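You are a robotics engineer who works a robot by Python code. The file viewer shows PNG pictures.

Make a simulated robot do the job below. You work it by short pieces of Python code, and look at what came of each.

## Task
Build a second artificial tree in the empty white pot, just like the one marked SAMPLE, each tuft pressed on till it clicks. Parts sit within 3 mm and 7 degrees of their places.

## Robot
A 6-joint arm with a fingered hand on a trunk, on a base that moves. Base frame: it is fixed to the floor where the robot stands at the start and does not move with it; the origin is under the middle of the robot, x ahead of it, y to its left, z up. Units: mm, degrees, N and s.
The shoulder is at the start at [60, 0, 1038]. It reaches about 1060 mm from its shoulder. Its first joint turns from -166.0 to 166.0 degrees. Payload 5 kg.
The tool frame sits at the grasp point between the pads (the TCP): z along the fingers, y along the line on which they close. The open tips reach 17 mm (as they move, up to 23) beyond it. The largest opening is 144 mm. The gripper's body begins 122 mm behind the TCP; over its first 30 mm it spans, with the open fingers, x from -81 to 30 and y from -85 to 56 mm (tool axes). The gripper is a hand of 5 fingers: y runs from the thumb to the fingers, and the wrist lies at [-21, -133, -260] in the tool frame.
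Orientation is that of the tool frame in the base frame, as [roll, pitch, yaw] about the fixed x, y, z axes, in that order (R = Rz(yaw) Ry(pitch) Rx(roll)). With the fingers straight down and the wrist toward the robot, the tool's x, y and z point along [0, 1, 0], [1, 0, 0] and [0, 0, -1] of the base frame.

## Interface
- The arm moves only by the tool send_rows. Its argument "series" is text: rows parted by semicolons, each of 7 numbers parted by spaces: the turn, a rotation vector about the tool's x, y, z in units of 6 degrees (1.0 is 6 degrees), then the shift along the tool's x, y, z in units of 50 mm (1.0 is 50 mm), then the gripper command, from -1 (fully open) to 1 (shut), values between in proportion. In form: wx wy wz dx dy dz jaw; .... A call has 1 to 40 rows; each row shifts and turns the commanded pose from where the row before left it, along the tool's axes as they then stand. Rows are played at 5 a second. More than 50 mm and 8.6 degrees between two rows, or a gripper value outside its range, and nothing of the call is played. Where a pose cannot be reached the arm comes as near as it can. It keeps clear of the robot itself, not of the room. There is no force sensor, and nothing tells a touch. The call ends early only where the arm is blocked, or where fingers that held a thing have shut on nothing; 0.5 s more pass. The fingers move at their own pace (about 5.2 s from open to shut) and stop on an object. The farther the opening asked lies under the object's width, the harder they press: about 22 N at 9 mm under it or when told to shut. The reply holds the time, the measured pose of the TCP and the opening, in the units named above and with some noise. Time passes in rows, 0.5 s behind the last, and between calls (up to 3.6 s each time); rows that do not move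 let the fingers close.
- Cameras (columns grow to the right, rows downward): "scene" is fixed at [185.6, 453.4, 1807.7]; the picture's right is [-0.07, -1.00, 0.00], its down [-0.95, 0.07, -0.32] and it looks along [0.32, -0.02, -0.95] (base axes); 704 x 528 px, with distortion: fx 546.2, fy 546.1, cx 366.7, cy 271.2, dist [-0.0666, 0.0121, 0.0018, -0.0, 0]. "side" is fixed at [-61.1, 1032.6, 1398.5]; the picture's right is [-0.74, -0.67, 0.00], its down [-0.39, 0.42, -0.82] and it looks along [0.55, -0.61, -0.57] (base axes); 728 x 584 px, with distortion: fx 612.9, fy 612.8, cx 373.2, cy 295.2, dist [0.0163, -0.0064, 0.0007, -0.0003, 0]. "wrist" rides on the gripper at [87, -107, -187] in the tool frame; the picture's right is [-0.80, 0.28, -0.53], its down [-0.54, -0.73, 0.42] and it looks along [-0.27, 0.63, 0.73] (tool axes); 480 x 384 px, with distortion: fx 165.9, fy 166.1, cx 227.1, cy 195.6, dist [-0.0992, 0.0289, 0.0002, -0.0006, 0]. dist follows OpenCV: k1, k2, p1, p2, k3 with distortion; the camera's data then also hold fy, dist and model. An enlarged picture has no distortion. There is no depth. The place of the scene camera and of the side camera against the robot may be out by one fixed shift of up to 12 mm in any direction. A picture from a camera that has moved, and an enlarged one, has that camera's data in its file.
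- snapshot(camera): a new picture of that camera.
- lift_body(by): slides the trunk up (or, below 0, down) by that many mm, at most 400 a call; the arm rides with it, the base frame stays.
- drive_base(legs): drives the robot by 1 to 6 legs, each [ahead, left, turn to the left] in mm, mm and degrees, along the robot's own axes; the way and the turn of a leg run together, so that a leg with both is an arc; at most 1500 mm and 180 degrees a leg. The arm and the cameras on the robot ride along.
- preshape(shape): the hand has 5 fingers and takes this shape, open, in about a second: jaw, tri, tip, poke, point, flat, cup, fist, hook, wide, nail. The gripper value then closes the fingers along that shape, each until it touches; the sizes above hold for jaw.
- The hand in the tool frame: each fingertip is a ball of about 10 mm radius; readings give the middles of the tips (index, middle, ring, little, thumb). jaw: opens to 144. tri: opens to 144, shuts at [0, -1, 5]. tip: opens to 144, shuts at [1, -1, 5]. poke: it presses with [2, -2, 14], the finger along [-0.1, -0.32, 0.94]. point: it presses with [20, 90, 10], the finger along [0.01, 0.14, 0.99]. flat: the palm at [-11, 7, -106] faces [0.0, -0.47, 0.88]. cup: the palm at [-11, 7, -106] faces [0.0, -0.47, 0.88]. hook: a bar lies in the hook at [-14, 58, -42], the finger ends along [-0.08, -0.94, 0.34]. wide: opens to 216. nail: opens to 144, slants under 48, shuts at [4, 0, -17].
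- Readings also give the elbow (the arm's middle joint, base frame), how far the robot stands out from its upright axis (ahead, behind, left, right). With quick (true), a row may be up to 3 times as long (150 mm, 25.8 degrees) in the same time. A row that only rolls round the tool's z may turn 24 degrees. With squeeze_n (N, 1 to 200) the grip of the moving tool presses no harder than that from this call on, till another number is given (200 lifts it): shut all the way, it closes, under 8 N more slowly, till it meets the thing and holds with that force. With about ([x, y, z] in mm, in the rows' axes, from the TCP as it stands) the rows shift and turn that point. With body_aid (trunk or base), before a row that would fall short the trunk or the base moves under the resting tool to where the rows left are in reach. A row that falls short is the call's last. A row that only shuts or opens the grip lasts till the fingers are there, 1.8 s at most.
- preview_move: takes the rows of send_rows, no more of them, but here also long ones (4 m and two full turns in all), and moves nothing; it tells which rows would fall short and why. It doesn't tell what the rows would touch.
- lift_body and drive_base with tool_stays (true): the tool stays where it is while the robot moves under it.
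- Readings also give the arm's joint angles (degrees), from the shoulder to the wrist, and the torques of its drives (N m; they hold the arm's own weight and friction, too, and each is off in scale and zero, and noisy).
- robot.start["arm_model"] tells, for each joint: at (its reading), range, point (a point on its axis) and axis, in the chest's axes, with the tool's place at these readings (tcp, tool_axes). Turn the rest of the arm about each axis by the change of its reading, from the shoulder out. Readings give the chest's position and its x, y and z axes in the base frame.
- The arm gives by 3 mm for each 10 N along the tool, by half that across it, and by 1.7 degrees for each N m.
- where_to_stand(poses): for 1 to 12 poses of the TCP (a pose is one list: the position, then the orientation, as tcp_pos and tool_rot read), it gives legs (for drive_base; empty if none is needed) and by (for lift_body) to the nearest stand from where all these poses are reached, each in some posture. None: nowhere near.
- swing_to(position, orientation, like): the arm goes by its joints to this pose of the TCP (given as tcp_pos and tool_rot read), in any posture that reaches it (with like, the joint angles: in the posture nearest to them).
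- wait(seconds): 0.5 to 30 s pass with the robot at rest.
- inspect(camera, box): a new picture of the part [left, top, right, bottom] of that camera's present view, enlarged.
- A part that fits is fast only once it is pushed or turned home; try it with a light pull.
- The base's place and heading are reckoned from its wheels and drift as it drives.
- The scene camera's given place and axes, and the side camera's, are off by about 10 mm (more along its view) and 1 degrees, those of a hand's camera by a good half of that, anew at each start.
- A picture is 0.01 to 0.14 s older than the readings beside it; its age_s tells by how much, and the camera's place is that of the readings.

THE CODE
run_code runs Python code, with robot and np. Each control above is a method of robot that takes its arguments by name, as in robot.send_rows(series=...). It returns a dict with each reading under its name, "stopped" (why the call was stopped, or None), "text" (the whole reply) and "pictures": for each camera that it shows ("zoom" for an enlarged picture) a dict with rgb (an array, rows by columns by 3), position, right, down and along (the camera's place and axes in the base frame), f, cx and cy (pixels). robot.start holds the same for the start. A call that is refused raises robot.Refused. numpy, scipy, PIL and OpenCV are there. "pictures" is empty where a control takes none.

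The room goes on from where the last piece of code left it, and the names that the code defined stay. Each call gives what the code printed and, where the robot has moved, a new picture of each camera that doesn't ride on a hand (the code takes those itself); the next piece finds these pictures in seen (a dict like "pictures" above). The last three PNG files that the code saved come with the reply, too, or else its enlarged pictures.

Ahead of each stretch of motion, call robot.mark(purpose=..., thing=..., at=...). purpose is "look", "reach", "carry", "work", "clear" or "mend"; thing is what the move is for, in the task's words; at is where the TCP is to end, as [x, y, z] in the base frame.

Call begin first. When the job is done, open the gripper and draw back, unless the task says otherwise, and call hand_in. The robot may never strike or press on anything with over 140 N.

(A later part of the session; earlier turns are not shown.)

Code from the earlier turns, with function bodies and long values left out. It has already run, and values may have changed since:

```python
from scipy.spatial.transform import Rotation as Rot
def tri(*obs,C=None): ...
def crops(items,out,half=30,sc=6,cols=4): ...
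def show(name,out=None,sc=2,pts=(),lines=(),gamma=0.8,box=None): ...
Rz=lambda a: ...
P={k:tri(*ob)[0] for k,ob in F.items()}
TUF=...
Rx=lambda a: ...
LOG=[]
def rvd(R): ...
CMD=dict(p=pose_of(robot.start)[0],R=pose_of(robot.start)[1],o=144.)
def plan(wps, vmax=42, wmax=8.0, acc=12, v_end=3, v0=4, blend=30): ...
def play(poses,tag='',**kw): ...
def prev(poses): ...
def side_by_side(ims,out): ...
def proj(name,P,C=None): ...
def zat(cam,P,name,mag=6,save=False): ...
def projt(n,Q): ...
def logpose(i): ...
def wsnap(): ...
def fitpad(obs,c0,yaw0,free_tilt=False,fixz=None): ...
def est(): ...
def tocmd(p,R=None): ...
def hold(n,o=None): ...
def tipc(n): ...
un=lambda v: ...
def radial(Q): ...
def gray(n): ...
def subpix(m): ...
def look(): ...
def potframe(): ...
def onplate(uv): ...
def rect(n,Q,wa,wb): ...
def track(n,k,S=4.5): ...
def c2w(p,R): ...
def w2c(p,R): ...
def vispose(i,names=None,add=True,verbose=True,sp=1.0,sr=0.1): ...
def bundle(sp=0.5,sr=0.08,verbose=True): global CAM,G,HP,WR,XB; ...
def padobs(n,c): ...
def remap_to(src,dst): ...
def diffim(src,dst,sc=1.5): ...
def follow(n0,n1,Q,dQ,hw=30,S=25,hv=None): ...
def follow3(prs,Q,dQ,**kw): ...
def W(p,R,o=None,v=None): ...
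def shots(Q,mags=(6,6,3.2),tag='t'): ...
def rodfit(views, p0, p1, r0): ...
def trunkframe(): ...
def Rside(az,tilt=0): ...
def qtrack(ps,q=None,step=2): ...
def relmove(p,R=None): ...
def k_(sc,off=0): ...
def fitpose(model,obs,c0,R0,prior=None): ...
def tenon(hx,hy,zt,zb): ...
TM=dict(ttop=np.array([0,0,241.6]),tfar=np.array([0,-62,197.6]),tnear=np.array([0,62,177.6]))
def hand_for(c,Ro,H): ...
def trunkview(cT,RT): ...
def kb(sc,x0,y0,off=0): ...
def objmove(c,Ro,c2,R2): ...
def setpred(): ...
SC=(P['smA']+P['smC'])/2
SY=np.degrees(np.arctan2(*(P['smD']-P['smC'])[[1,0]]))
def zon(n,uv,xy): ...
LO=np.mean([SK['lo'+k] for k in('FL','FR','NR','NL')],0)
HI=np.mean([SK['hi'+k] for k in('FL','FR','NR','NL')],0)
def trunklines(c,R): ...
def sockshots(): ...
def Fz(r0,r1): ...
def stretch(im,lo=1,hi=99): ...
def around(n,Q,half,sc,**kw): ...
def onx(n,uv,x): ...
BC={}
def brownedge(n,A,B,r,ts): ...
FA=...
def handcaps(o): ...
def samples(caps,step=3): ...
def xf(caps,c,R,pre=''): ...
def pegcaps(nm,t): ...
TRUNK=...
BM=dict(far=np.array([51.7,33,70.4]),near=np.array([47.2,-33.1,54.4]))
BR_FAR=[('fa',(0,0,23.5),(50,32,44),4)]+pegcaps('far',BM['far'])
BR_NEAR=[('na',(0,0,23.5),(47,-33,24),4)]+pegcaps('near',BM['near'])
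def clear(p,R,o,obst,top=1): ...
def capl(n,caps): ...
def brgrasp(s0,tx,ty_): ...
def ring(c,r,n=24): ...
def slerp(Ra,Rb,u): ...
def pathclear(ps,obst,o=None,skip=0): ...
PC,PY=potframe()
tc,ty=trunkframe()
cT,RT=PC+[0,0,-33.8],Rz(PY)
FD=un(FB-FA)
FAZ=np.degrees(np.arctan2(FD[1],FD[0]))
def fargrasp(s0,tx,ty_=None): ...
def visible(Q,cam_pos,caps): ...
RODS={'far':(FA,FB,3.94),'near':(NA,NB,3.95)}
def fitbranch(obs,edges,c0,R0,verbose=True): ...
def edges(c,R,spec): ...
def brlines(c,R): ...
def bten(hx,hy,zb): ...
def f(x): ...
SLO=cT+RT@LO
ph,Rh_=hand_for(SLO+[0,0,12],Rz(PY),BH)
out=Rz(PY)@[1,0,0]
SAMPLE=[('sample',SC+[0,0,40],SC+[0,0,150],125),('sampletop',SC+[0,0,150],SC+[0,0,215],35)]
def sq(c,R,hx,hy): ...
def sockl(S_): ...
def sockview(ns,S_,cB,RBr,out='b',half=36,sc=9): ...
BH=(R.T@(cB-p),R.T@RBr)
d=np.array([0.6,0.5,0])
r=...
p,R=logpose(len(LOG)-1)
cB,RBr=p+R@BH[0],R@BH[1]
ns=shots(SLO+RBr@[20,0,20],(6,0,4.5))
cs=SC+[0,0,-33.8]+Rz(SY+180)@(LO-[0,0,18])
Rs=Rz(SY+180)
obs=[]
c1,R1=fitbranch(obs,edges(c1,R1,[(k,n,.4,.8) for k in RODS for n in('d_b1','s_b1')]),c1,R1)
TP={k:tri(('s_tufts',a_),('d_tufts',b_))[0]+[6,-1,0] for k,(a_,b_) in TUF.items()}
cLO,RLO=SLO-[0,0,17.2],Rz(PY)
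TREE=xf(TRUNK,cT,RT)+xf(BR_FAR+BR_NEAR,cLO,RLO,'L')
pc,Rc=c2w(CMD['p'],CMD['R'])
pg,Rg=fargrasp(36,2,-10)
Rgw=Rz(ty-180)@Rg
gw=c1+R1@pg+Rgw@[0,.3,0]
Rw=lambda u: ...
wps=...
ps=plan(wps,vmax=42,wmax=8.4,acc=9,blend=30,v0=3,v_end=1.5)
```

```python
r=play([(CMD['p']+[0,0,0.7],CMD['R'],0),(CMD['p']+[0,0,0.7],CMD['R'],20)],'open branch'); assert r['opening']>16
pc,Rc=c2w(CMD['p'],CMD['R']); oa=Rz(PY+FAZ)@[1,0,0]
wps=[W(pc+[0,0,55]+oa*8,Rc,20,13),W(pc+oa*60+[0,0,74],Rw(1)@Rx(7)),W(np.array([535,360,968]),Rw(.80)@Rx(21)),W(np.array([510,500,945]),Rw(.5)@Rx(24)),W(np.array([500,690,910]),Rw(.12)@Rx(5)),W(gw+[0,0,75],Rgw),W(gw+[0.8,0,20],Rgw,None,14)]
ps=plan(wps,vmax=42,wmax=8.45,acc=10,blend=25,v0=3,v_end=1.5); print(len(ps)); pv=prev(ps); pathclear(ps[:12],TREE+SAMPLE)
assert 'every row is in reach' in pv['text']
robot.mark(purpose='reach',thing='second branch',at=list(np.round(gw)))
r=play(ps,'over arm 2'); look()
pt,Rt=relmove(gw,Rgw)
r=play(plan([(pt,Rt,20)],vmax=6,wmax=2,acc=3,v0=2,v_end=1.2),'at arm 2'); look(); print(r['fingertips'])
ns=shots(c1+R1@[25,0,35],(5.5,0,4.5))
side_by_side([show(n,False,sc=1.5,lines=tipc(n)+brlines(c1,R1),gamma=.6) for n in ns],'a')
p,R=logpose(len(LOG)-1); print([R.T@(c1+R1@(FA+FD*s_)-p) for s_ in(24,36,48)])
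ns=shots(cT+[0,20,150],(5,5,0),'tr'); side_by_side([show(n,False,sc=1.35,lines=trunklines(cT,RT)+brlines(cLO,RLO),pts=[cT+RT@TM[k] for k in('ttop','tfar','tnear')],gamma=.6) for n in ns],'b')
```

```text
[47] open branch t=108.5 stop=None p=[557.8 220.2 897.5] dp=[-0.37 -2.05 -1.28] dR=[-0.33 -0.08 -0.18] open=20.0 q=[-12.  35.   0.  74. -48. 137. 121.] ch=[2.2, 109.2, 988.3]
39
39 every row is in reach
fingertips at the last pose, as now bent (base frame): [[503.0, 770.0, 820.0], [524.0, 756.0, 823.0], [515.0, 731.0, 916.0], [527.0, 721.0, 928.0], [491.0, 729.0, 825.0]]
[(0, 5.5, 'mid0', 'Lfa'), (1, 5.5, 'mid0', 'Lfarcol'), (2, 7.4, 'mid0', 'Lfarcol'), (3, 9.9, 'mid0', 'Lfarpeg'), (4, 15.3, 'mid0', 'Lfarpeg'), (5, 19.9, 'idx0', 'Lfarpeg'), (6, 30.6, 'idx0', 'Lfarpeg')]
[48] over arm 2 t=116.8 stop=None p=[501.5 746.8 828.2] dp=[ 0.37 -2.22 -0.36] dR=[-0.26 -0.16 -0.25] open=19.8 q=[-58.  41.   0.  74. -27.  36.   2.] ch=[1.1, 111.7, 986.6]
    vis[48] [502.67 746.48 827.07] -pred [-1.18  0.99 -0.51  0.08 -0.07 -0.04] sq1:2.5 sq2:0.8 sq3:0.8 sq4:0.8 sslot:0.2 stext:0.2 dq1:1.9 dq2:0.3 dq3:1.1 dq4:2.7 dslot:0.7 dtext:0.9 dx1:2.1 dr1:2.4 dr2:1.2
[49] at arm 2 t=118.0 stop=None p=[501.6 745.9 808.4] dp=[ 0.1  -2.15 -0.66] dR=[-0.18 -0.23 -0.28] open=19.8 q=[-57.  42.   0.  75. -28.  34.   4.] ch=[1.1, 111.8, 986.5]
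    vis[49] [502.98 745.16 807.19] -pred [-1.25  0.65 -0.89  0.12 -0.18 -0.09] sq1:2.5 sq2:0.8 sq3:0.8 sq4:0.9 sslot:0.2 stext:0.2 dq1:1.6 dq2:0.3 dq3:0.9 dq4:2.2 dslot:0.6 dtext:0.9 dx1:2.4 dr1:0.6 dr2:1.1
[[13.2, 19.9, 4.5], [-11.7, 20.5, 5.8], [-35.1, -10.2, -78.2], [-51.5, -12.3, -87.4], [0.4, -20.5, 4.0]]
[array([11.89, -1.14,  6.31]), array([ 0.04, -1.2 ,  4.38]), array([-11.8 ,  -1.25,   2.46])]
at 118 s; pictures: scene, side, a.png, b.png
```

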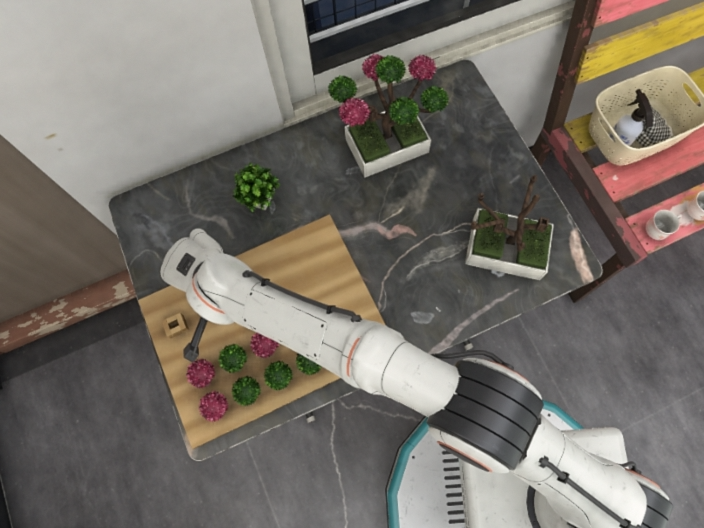

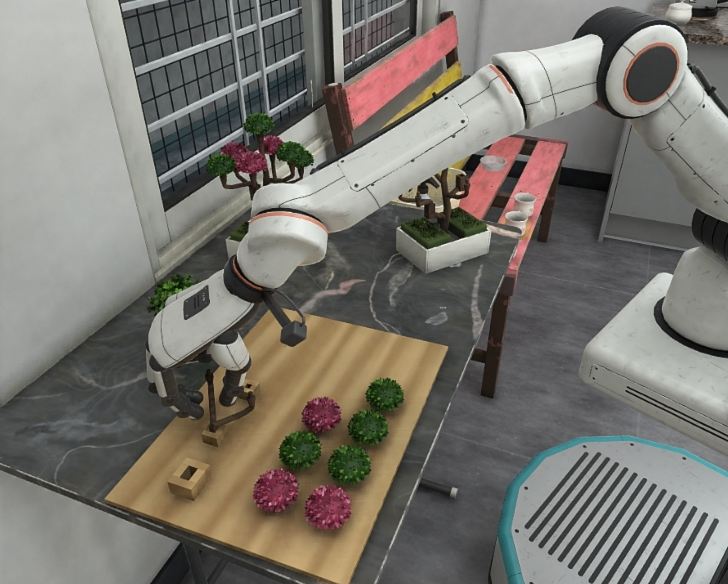

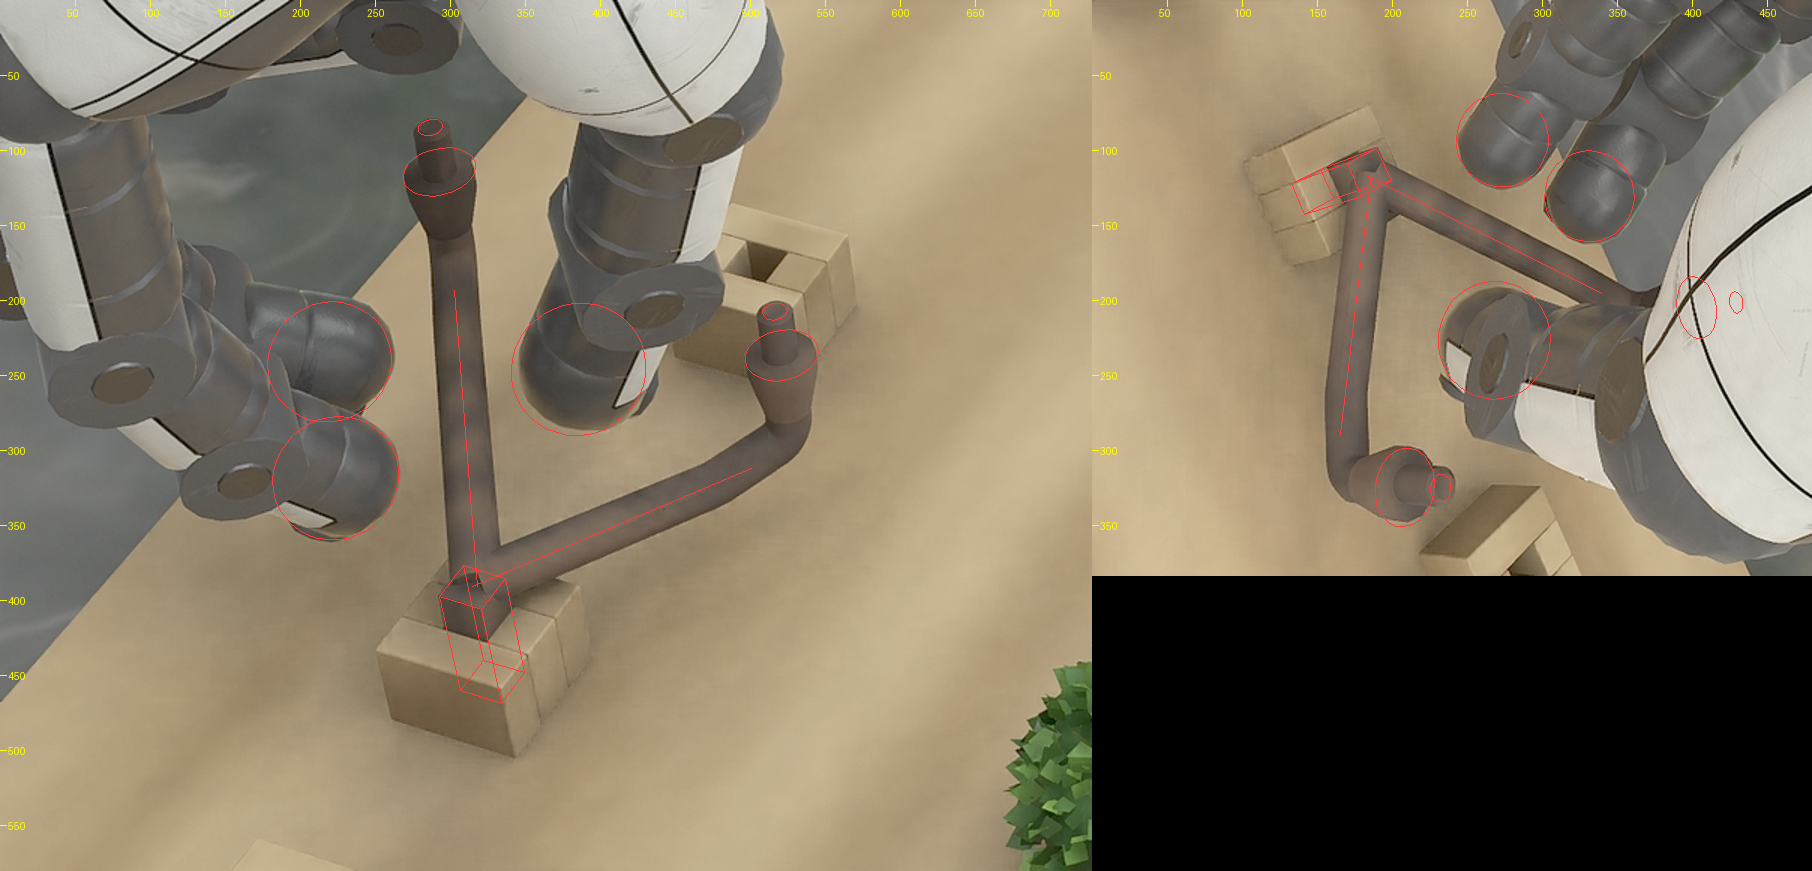

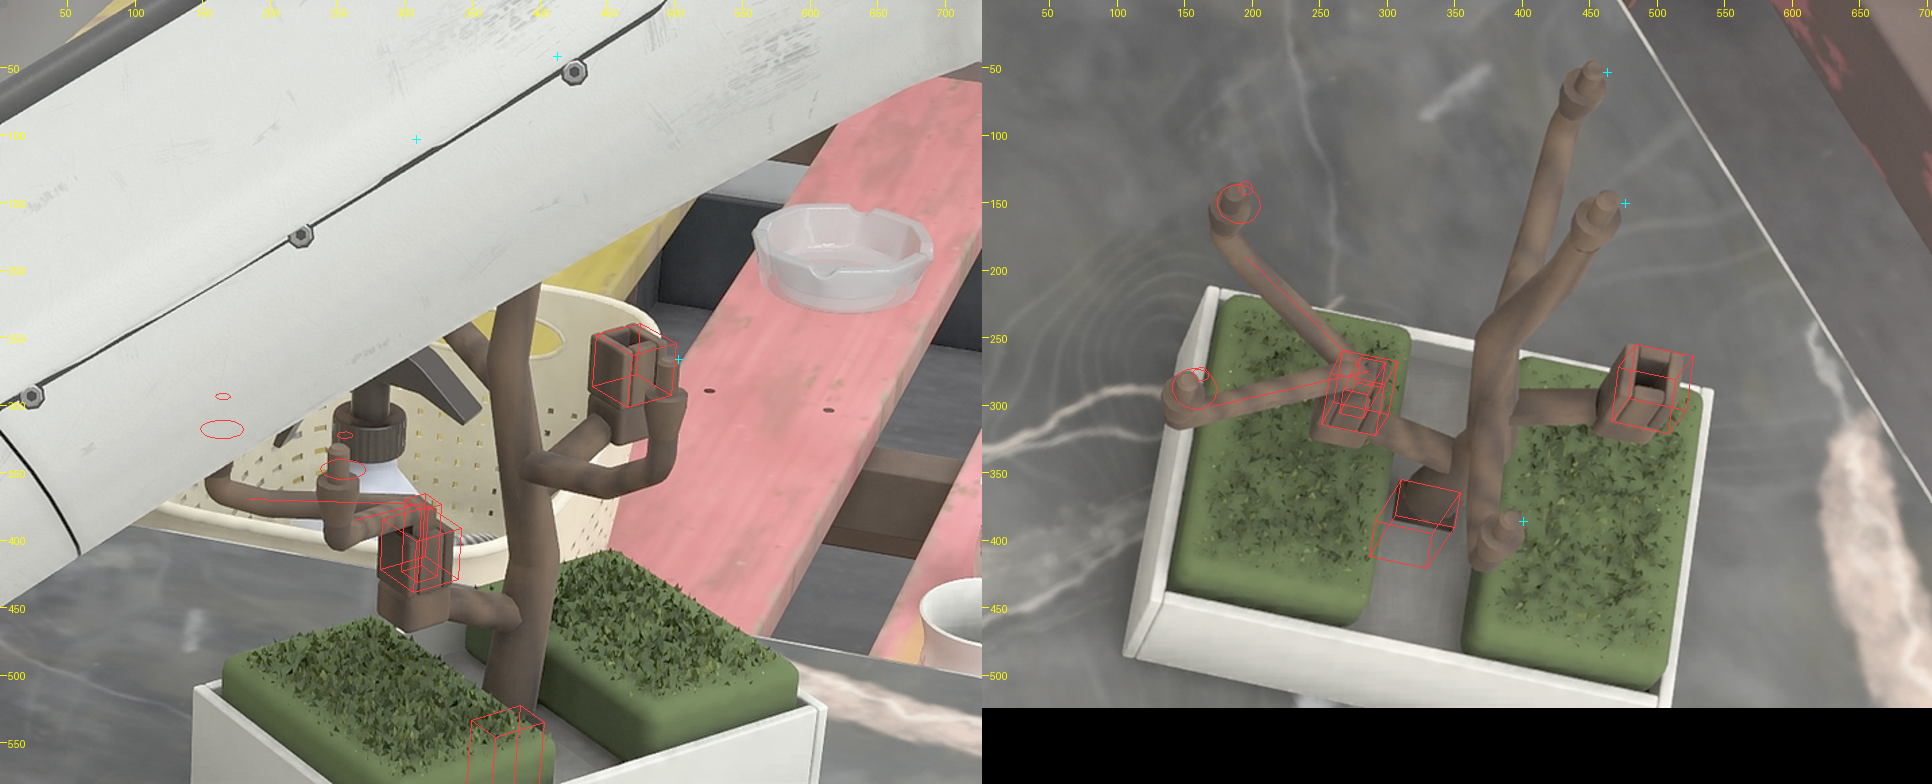

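```python
import inspect as _i
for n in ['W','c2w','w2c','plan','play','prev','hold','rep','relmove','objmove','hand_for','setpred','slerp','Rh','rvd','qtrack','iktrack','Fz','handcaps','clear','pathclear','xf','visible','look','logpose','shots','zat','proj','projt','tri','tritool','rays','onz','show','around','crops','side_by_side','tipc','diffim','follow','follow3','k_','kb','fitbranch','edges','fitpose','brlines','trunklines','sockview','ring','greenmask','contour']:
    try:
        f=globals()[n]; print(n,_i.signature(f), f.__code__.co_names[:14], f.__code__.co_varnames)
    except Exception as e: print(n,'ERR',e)
np.set_printoptions(precision=2,suppress=True)
print(c1,R1,pg,Rg,gw,Rgw,CMD,BM,TP,cT,RT,HI,LO,SLO,cLO,RLO,sep='\n')
print(len(LOG),LOG[-1].keys() if isinstance(LOG[-1],dict) else type(LOG[-1]))
```

```text
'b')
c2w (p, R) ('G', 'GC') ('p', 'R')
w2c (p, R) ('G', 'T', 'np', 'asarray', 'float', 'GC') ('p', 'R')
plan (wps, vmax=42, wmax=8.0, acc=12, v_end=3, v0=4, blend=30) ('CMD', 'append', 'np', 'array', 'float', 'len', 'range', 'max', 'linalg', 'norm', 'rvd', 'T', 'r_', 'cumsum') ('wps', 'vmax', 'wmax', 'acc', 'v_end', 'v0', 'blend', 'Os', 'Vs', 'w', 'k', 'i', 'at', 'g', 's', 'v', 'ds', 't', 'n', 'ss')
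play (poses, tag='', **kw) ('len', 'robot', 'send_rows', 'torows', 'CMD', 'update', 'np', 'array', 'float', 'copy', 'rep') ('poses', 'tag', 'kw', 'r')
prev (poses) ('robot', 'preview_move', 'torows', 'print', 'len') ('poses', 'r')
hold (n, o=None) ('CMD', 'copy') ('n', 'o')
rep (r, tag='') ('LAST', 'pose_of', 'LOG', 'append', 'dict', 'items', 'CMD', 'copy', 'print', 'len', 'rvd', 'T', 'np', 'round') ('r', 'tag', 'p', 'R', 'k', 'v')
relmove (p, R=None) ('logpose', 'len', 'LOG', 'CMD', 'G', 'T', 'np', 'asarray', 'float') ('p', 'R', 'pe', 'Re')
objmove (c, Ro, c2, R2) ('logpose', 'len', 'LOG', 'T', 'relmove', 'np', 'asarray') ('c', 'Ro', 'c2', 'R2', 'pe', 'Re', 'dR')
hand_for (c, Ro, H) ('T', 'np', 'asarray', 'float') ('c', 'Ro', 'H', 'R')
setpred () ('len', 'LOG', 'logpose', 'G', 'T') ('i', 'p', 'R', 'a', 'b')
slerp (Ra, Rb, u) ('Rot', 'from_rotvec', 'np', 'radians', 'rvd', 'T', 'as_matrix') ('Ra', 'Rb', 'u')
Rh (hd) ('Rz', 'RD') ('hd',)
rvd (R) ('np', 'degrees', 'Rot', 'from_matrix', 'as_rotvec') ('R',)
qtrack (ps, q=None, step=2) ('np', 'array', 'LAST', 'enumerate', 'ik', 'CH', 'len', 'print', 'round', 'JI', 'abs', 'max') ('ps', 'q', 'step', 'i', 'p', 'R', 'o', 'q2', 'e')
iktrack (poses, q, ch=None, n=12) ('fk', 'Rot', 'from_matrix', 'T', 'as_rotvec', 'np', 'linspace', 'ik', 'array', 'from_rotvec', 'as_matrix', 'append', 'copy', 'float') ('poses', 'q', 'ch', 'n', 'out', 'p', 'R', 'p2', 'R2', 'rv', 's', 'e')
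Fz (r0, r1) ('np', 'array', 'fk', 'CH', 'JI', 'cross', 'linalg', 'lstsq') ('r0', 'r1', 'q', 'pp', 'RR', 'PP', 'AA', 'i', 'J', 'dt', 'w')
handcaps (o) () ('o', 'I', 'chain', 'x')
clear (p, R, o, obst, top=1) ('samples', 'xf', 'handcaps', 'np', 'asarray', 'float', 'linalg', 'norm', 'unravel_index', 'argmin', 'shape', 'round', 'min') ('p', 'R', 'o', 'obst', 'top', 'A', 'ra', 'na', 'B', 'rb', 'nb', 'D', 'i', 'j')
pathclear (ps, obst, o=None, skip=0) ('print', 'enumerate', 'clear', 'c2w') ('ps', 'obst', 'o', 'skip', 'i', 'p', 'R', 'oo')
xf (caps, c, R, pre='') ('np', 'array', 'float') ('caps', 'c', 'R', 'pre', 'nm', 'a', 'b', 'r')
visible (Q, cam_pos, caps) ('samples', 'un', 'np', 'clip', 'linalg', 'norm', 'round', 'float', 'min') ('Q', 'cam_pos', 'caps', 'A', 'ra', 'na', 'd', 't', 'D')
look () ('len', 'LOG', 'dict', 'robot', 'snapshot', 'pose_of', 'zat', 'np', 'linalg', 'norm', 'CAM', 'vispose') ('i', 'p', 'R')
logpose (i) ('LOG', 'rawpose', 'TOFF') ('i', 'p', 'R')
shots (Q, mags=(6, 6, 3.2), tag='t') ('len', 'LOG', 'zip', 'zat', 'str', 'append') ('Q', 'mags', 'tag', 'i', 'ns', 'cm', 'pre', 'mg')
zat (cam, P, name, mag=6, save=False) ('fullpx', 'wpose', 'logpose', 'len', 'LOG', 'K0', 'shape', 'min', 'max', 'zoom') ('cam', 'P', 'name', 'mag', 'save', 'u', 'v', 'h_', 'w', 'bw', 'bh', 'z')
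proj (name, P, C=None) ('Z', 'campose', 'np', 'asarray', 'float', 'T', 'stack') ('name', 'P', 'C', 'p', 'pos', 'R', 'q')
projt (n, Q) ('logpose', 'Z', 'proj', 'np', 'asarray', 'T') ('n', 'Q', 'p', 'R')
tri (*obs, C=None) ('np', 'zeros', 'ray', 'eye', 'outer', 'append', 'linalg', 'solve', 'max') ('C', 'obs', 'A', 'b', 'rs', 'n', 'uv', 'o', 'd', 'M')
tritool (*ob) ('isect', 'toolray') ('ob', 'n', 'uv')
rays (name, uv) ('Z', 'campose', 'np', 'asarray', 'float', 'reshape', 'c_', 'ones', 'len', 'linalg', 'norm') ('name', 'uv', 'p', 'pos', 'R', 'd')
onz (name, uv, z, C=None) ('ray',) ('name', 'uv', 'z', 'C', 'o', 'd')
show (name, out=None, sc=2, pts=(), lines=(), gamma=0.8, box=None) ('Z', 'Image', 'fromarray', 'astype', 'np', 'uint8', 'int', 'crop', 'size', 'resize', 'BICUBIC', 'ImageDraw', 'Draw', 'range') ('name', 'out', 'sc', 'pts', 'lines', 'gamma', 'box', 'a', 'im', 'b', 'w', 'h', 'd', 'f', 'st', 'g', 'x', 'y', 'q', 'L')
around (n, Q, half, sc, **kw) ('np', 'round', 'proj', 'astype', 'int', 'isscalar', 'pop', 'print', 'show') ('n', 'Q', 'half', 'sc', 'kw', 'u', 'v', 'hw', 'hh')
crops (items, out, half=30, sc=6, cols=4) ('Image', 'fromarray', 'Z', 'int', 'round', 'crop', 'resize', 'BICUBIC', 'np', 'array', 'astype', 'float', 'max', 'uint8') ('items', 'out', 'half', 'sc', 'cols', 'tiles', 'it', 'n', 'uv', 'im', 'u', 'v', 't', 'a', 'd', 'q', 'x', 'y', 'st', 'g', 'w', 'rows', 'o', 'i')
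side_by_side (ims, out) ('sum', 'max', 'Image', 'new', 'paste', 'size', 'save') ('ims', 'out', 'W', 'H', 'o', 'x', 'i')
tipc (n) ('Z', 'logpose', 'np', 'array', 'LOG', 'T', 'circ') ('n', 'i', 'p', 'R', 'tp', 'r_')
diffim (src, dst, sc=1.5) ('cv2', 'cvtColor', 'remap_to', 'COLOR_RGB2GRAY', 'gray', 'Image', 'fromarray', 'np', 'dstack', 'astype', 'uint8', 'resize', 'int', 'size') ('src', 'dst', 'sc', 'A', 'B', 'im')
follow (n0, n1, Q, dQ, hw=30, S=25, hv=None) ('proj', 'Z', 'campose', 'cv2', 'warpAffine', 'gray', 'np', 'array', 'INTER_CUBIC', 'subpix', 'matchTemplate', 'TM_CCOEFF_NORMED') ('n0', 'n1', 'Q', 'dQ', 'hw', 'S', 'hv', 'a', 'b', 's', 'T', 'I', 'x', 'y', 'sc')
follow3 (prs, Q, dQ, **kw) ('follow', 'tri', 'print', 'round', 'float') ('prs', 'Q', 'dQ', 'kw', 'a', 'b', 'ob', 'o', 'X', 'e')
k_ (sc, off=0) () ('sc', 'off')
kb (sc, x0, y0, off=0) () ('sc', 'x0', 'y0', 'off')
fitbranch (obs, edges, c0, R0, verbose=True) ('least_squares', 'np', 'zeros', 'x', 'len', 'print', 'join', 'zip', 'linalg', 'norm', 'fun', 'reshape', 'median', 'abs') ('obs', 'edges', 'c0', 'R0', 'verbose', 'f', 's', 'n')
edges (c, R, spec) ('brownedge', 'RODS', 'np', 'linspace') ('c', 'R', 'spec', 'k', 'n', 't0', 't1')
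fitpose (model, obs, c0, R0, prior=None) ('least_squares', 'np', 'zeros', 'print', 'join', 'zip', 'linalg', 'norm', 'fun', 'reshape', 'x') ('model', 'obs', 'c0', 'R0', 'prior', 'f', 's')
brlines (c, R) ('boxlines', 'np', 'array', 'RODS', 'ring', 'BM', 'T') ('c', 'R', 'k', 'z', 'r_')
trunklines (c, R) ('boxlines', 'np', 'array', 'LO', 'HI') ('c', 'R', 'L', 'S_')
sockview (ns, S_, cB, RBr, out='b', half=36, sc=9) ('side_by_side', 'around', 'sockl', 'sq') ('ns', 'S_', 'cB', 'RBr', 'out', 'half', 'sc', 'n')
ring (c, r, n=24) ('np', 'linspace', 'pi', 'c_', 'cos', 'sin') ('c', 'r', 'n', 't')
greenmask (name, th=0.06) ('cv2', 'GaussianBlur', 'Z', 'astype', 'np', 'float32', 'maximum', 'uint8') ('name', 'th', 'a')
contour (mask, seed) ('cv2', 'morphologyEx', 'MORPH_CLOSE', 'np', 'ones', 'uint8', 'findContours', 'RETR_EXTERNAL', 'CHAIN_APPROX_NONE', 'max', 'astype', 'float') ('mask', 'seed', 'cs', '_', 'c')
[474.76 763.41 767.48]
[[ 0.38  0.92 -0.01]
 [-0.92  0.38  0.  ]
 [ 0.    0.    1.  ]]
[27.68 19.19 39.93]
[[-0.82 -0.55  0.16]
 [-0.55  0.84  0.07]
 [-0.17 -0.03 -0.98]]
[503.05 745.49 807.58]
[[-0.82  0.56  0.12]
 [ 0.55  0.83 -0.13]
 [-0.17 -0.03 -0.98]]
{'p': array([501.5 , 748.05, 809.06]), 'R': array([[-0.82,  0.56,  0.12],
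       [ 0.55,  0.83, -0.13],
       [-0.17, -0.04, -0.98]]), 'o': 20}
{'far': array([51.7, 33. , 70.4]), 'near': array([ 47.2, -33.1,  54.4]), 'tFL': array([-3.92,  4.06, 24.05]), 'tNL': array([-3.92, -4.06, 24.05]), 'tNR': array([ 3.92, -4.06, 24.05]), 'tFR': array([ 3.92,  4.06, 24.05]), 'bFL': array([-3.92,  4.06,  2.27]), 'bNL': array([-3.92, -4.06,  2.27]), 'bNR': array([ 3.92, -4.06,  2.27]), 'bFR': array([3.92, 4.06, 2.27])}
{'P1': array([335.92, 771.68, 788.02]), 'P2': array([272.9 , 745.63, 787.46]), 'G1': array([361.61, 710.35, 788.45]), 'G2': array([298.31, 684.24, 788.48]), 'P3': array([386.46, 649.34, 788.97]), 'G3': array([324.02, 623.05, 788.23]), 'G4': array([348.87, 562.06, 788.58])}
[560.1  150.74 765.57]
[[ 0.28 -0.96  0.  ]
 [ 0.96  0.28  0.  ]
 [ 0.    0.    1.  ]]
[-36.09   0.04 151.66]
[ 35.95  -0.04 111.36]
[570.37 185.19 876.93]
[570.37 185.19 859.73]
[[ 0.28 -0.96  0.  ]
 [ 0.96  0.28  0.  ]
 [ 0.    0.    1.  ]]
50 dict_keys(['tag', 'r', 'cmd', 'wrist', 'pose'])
at 118 s; pictures: none, as the robot has not moved
```

```python
for i in range(30,50):
    L=LOG[i]; p,R=logpose(i)
    print(i,L['tag'],'world',p,'rpy',Rot.from_matrix(R).as_euler('xyz',degrees=True),'open',L['r'].get('opening', L['r'].get('gripper')))
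print(LOG[-1]['r'].keys())
print(type(W))
import dis
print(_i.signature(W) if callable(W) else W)
print(TRUNK,BR_FAR,BR_NEAR,RODS,sep='\n')
print(handcaps(20))
```

```text
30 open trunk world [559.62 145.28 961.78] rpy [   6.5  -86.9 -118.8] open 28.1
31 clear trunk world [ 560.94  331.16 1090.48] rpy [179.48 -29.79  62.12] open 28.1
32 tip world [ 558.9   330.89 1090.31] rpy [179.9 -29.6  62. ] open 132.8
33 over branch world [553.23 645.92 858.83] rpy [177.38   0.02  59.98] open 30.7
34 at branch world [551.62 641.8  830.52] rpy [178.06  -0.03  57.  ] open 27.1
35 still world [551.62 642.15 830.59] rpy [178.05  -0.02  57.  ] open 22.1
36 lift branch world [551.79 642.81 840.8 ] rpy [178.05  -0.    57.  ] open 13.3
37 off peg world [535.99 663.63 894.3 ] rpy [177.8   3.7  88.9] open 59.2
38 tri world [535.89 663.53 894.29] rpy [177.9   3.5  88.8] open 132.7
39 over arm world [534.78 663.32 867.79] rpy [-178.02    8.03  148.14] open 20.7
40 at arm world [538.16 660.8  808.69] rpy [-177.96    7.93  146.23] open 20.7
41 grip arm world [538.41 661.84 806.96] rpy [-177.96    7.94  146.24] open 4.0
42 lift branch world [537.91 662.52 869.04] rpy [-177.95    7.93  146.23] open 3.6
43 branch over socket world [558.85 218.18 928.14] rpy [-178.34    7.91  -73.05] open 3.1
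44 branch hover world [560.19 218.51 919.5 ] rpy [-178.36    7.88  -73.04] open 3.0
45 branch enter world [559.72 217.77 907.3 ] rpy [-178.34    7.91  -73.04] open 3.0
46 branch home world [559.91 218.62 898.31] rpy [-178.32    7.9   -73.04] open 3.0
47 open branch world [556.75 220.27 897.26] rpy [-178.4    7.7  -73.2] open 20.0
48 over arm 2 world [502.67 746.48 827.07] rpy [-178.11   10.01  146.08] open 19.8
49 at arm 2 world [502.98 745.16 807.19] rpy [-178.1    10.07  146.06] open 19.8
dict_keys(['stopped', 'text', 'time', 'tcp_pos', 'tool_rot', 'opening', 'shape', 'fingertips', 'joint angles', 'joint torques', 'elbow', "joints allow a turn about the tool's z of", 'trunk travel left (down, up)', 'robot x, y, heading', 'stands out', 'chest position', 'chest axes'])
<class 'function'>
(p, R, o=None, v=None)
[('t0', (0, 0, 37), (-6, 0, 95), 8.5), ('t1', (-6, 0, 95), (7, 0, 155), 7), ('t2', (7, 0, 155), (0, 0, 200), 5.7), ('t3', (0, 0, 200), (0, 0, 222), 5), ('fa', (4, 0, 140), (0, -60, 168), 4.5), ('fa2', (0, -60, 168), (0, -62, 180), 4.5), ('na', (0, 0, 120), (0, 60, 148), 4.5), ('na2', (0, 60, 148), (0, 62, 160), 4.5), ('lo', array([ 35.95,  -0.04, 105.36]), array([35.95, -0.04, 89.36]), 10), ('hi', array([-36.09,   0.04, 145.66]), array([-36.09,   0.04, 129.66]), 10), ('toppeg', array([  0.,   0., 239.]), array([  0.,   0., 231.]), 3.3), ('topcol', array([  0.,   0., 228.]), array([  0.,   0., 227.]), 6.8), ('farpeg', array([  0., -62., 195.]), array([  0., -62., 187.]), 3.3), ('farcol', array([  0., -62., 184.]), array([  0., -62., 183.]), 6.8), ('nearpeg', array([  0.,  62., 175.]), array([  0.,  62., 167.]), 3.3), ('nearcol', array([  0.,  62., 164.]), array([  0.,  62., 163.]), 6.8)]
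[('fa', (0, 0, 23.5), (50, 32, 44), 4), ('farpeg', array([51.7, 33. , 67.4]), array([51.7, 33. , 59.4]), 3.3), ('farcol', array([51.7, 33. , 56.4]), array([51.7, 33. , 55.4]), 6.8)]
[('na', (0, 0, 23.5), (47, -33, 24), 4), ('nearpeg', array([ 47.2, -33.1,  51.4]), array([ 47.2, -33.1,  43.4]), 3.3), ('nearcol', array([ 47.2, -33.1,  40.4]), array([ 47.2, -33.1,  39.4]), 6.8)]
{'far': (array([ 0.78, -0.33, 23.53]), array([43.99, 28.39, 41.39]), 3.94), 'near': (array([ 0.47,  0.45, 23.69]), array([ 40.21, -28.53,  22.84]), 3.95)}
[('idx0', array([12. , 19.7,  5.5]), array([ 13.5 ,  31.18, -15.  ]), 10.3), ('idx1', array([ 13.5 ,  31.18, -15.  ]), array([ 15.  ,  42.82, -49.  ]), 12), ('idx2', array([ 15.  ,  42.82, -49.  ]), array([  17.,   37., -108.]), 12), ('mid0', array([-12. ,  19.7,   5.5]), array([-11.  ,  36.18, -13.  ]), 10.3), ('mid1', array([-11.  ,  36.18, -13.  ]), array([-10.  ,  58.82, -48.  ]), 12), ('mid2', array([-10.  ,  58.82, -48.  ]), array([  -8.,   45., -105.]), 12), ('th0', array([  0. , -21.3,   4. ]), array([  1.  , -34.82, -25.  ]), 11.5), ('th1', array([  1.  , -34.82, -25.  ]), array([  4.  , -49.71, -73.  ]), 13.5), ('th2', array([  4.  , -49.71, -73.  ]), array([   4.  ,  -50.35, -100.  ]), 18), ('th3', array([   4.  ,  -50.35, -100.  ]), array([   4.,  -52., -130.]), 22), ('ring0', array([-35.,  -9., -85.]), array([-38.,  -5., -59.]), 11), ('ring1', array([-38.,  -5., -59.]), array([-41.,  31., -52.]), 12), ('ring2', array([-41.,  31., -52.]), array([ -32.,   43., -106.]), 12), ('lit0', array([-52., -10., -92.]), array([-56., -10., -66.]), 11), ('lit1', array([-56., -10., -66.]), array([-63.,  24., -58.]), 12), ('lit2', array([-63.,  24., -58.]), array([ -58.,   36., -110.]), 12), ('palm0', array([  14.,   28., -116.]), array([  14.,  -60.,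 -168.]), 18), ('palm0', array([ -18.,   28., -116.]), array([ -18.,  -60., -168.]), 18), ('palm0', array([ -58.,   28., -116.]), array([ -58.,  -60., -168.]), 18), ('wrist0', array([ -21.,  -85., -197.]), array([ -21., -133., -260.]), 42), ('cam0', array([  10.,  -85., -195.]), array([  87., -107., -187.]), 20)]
at 118 s; pictures: none, as the robot has not moved
```

```python
robot.mark(purpose='reach',thing='second branch',at=[float(x) for x in CMD['p']])
r=play(hold(2,0),'grip arm 2',squeeze_n=12)
look()
ns_g2=shots(c1+R1@np.array([25,0,35]),(6,6,2.5),'g2')
p,R=logpose(len(LOG)-1)
print(p,ns_g2)
side_by_side([show(n,sc=1,lines=brlines(c1,R1)) for n in ns_g2[:2]],'a')
show(ns_g2[2],'b',sc=2,lines=brlines(c1,R1))
```

```text
[50] grip arm 2 t=119.7 stop=None p=[501.4 745.9 808.4] dp=[-0.1  -2.15 -0.66] dR=[-0.18 -0.23 -0.28] open=2.7 q=[-57.  42.   0.  75. -28.  34.   4.] ch=[1.1, 111.8, 986.5]
    vis[50] [502.42 745.17 807.05] -pred [-1.82  0.66 -1.03  0.13 -0.13 -0.07] sq1:2.0 sq2:0.5 sq3:0.6 sq4:0.5 sslot:0.2 stext:0.4 dq1:1.6 dq2:0.5 dq3:0.8 dq4:2.3 dslot:0.4 dtext:0.7 dx1:2.4 dr1:11.4 dr2:1.0
[502.42 745.17 807.05] ['d_g250', 's_g250', 'w_g250']
at 120 s; pictures: scene, side, s_g250.png, a.png, b.png
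```

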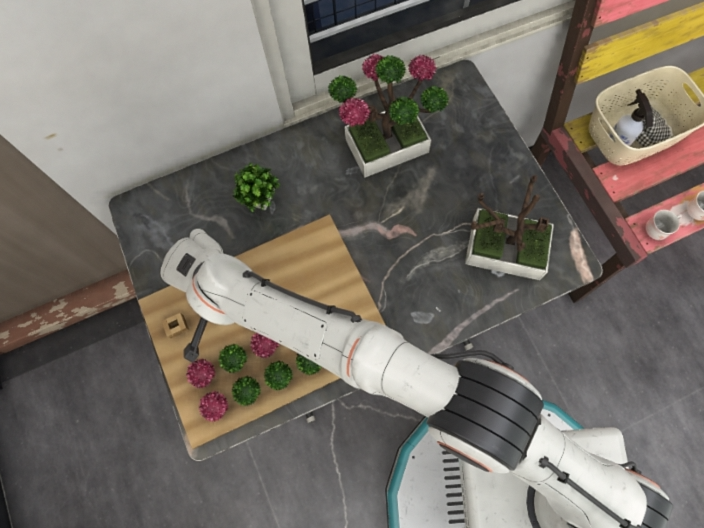

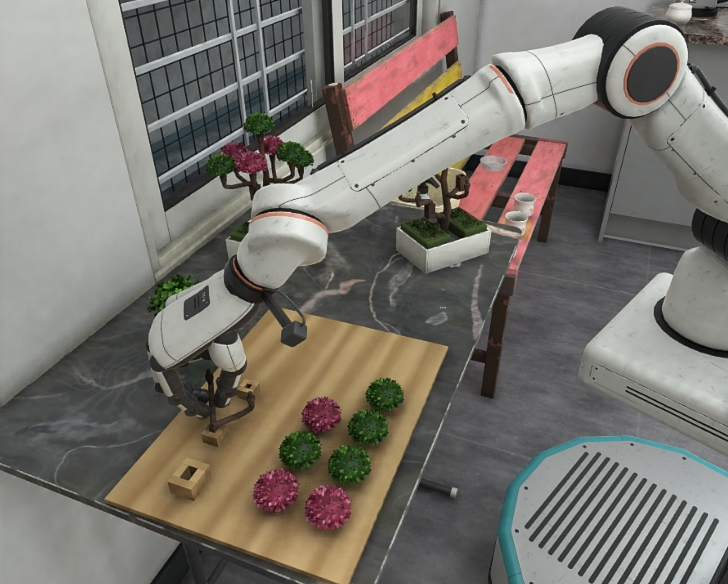

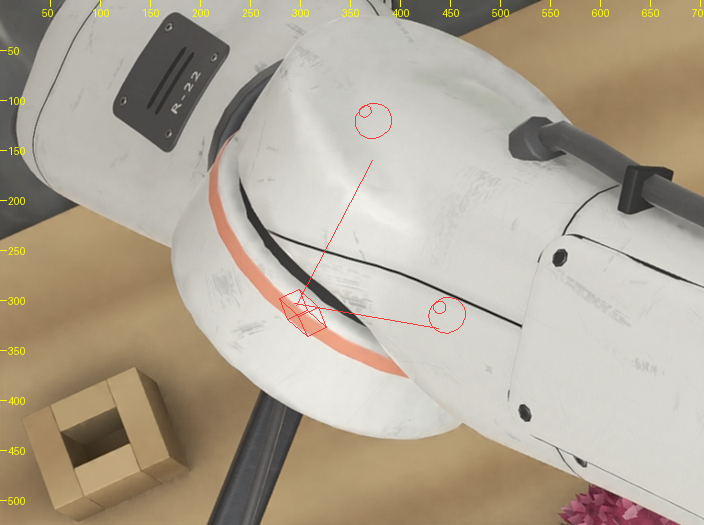

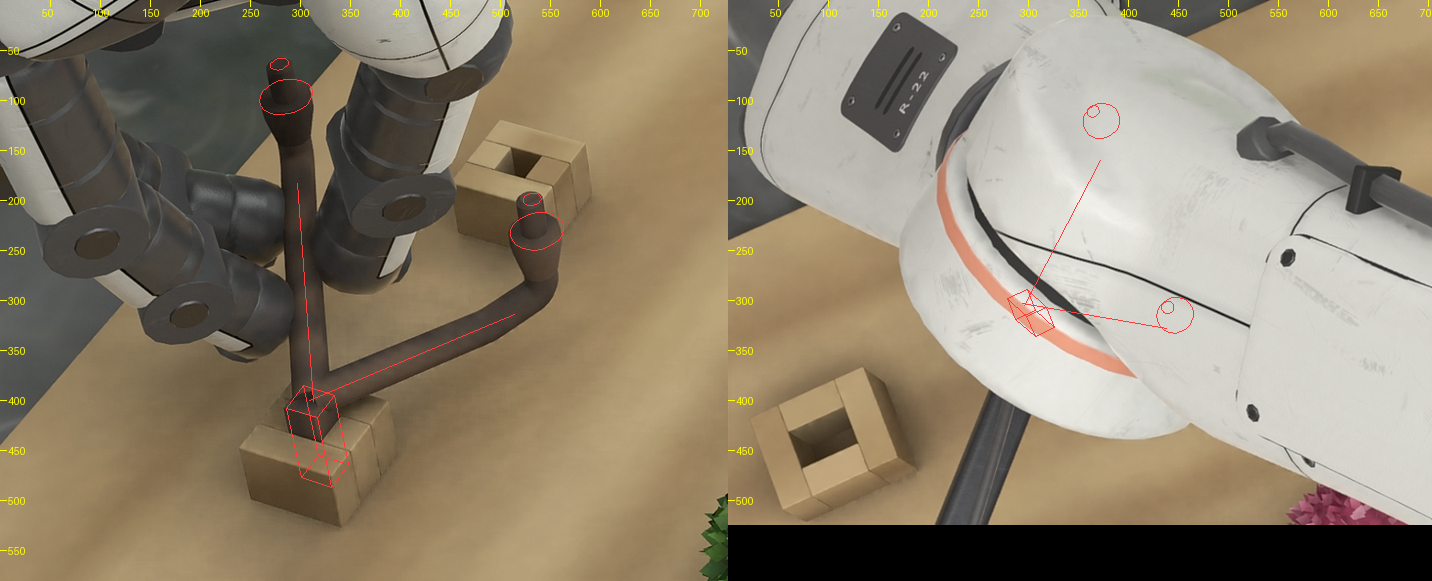

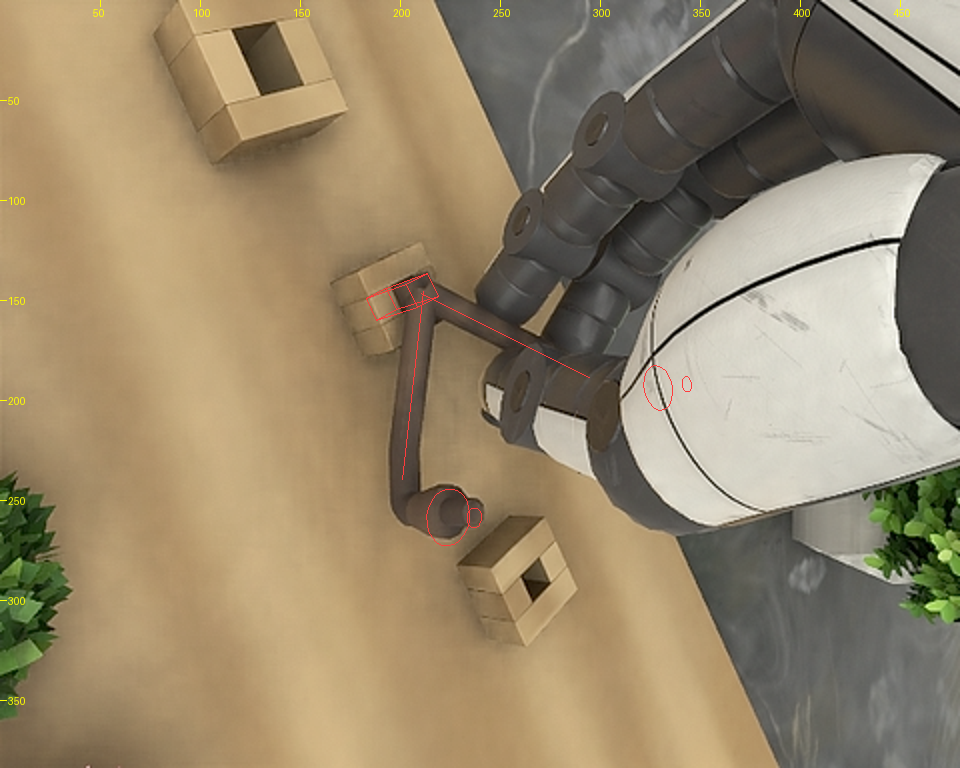

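```python
SHI=cT+RT@HI
print(SHI, TM.keys(), TM)
zat('side',SHI+[0,15,25],'d_tr50'); zat('scene',SHI+[0,15,25],'s_tr50')
L=trunklines(cT,RT)+brlines(cLO,RLO)
show('d_tr50','a',sc=2,lines=L); show('s_tr50','b',sc=2,lines=L)
```

```text
[549.78 116.15 917.23] dict_keys(['ttop', 'tfar', 'tnear', 'tFL', 'tNL', 'tNR', 'tFR', 'bFL', 'bNL', 'bNR', 'bFR']) {'ttop': array([  0. ,   0. , 241.6]), 'tfar': array([  0. , -62. , 197.6]), 'tnear': array([  0. ,  62. , 177.6]), 'tFL': array([ 9.1 , -5.93, 37.29]), 'tNL': array([ 9.1 ,  5.93, 37.29]), 'tNR': array([-9.1 ,  5.93, 37.29]), 'tFR': array([-9.1 , -5.93, 37.29]), 'bFL': array([ 9.1 , -5.93,  2.26]), 'bNL': array([9.1 , 5.93, 2.26]), 'bNR': array([-9.1 ,  5.93,  2.26]), 'bFR': array([-9.1 , -5.93,  2.26])}
at 120 s; pictures: a.png, b.png
```

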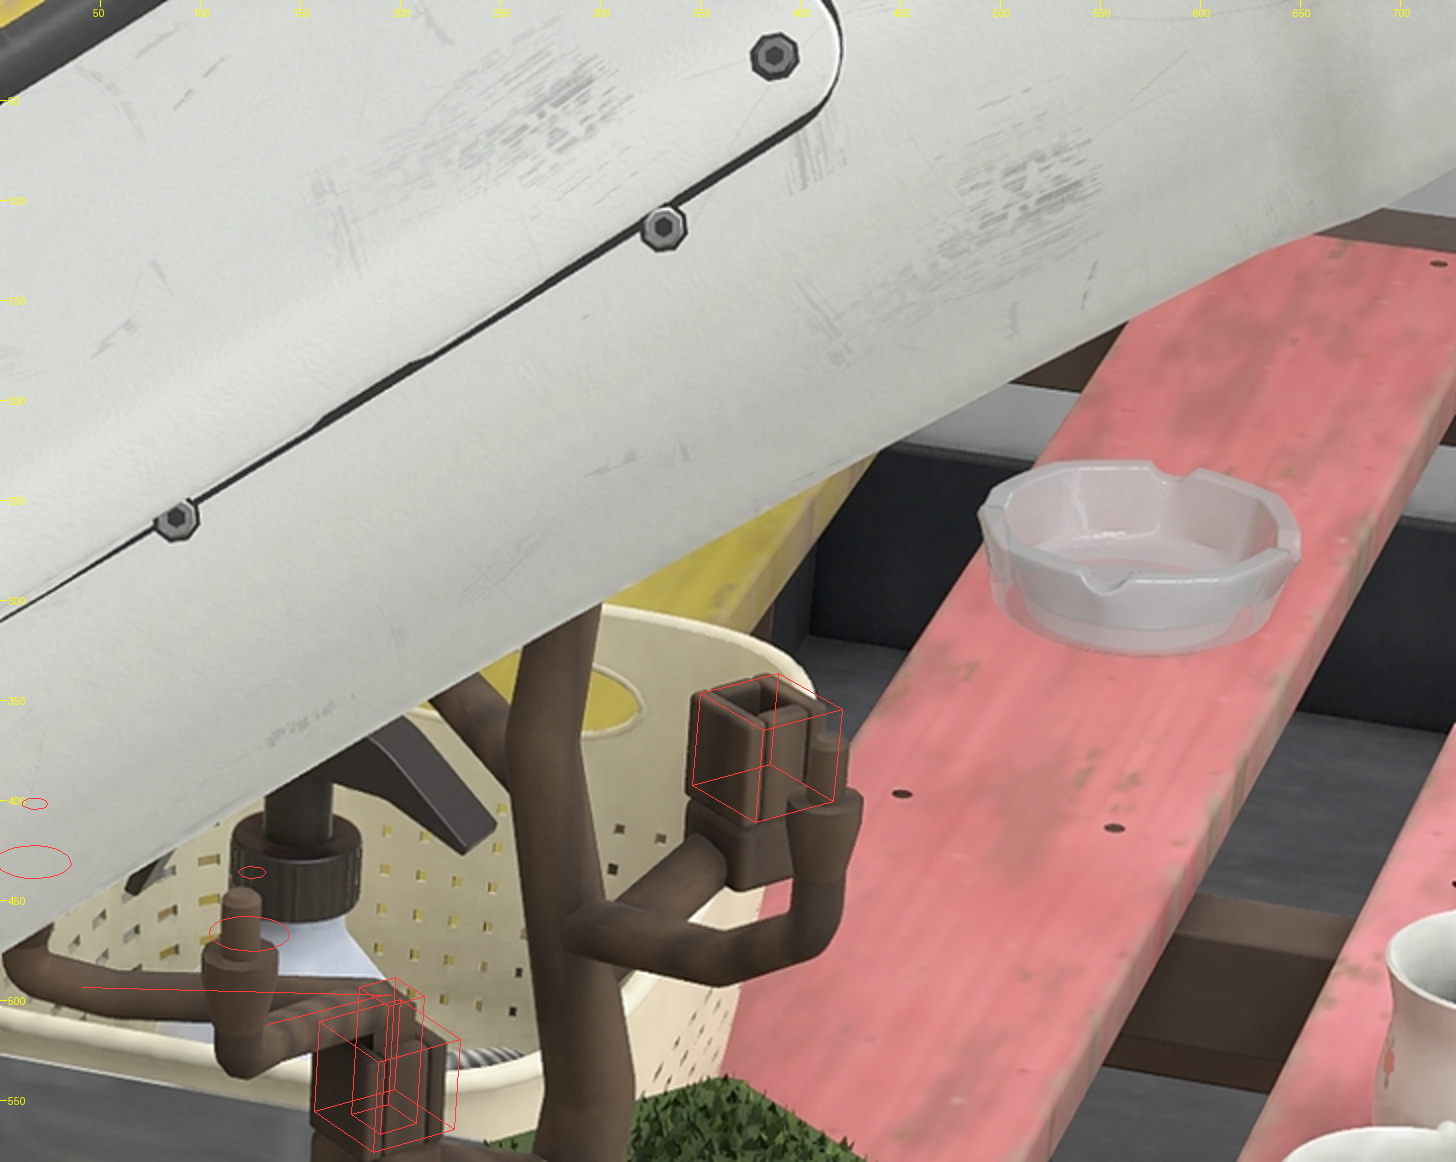

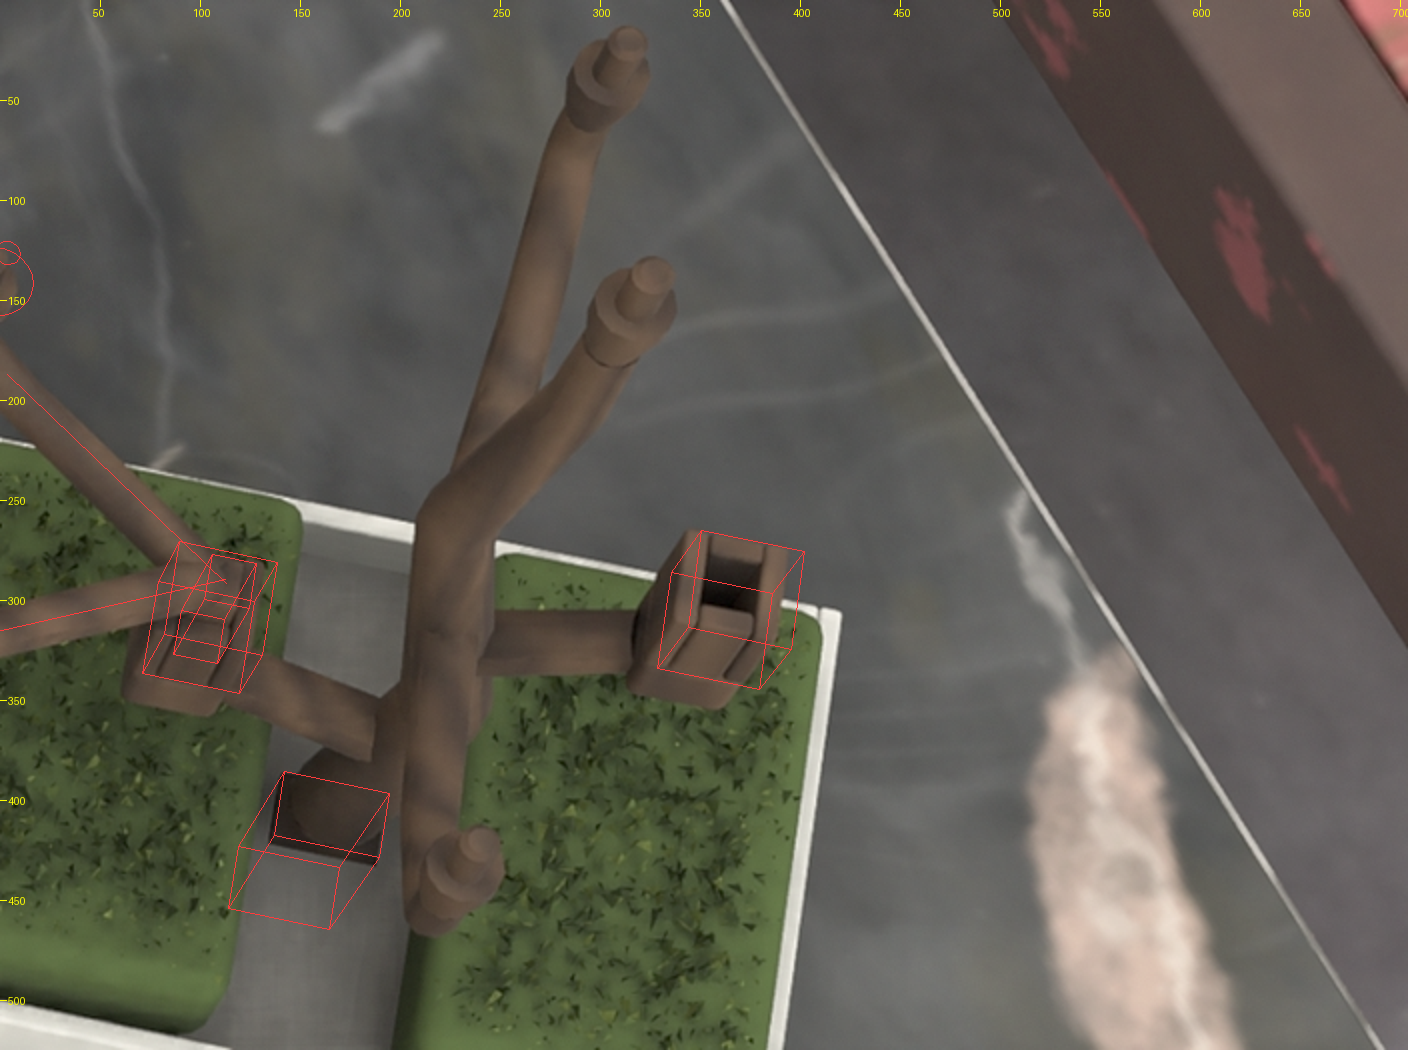

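```python
side_by_side([around(n,SHI,40,9,pr=True,lines=sockl(SHI)) for n in ['d_tr50','s_tr50']],'a')
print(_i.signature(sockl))
crops([('s_tr50',proj('s_tr50',cT+RT@TM[k])) for k in ['ttop','tfar','tnear']]+[('d_tr50',proj('d_tr50',cT+RT@TM['tnear']))],'b')
```

```text
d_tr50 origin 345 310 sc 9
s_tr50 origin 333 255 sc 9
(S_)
at 120 s; pictures: a.png, b.png
```

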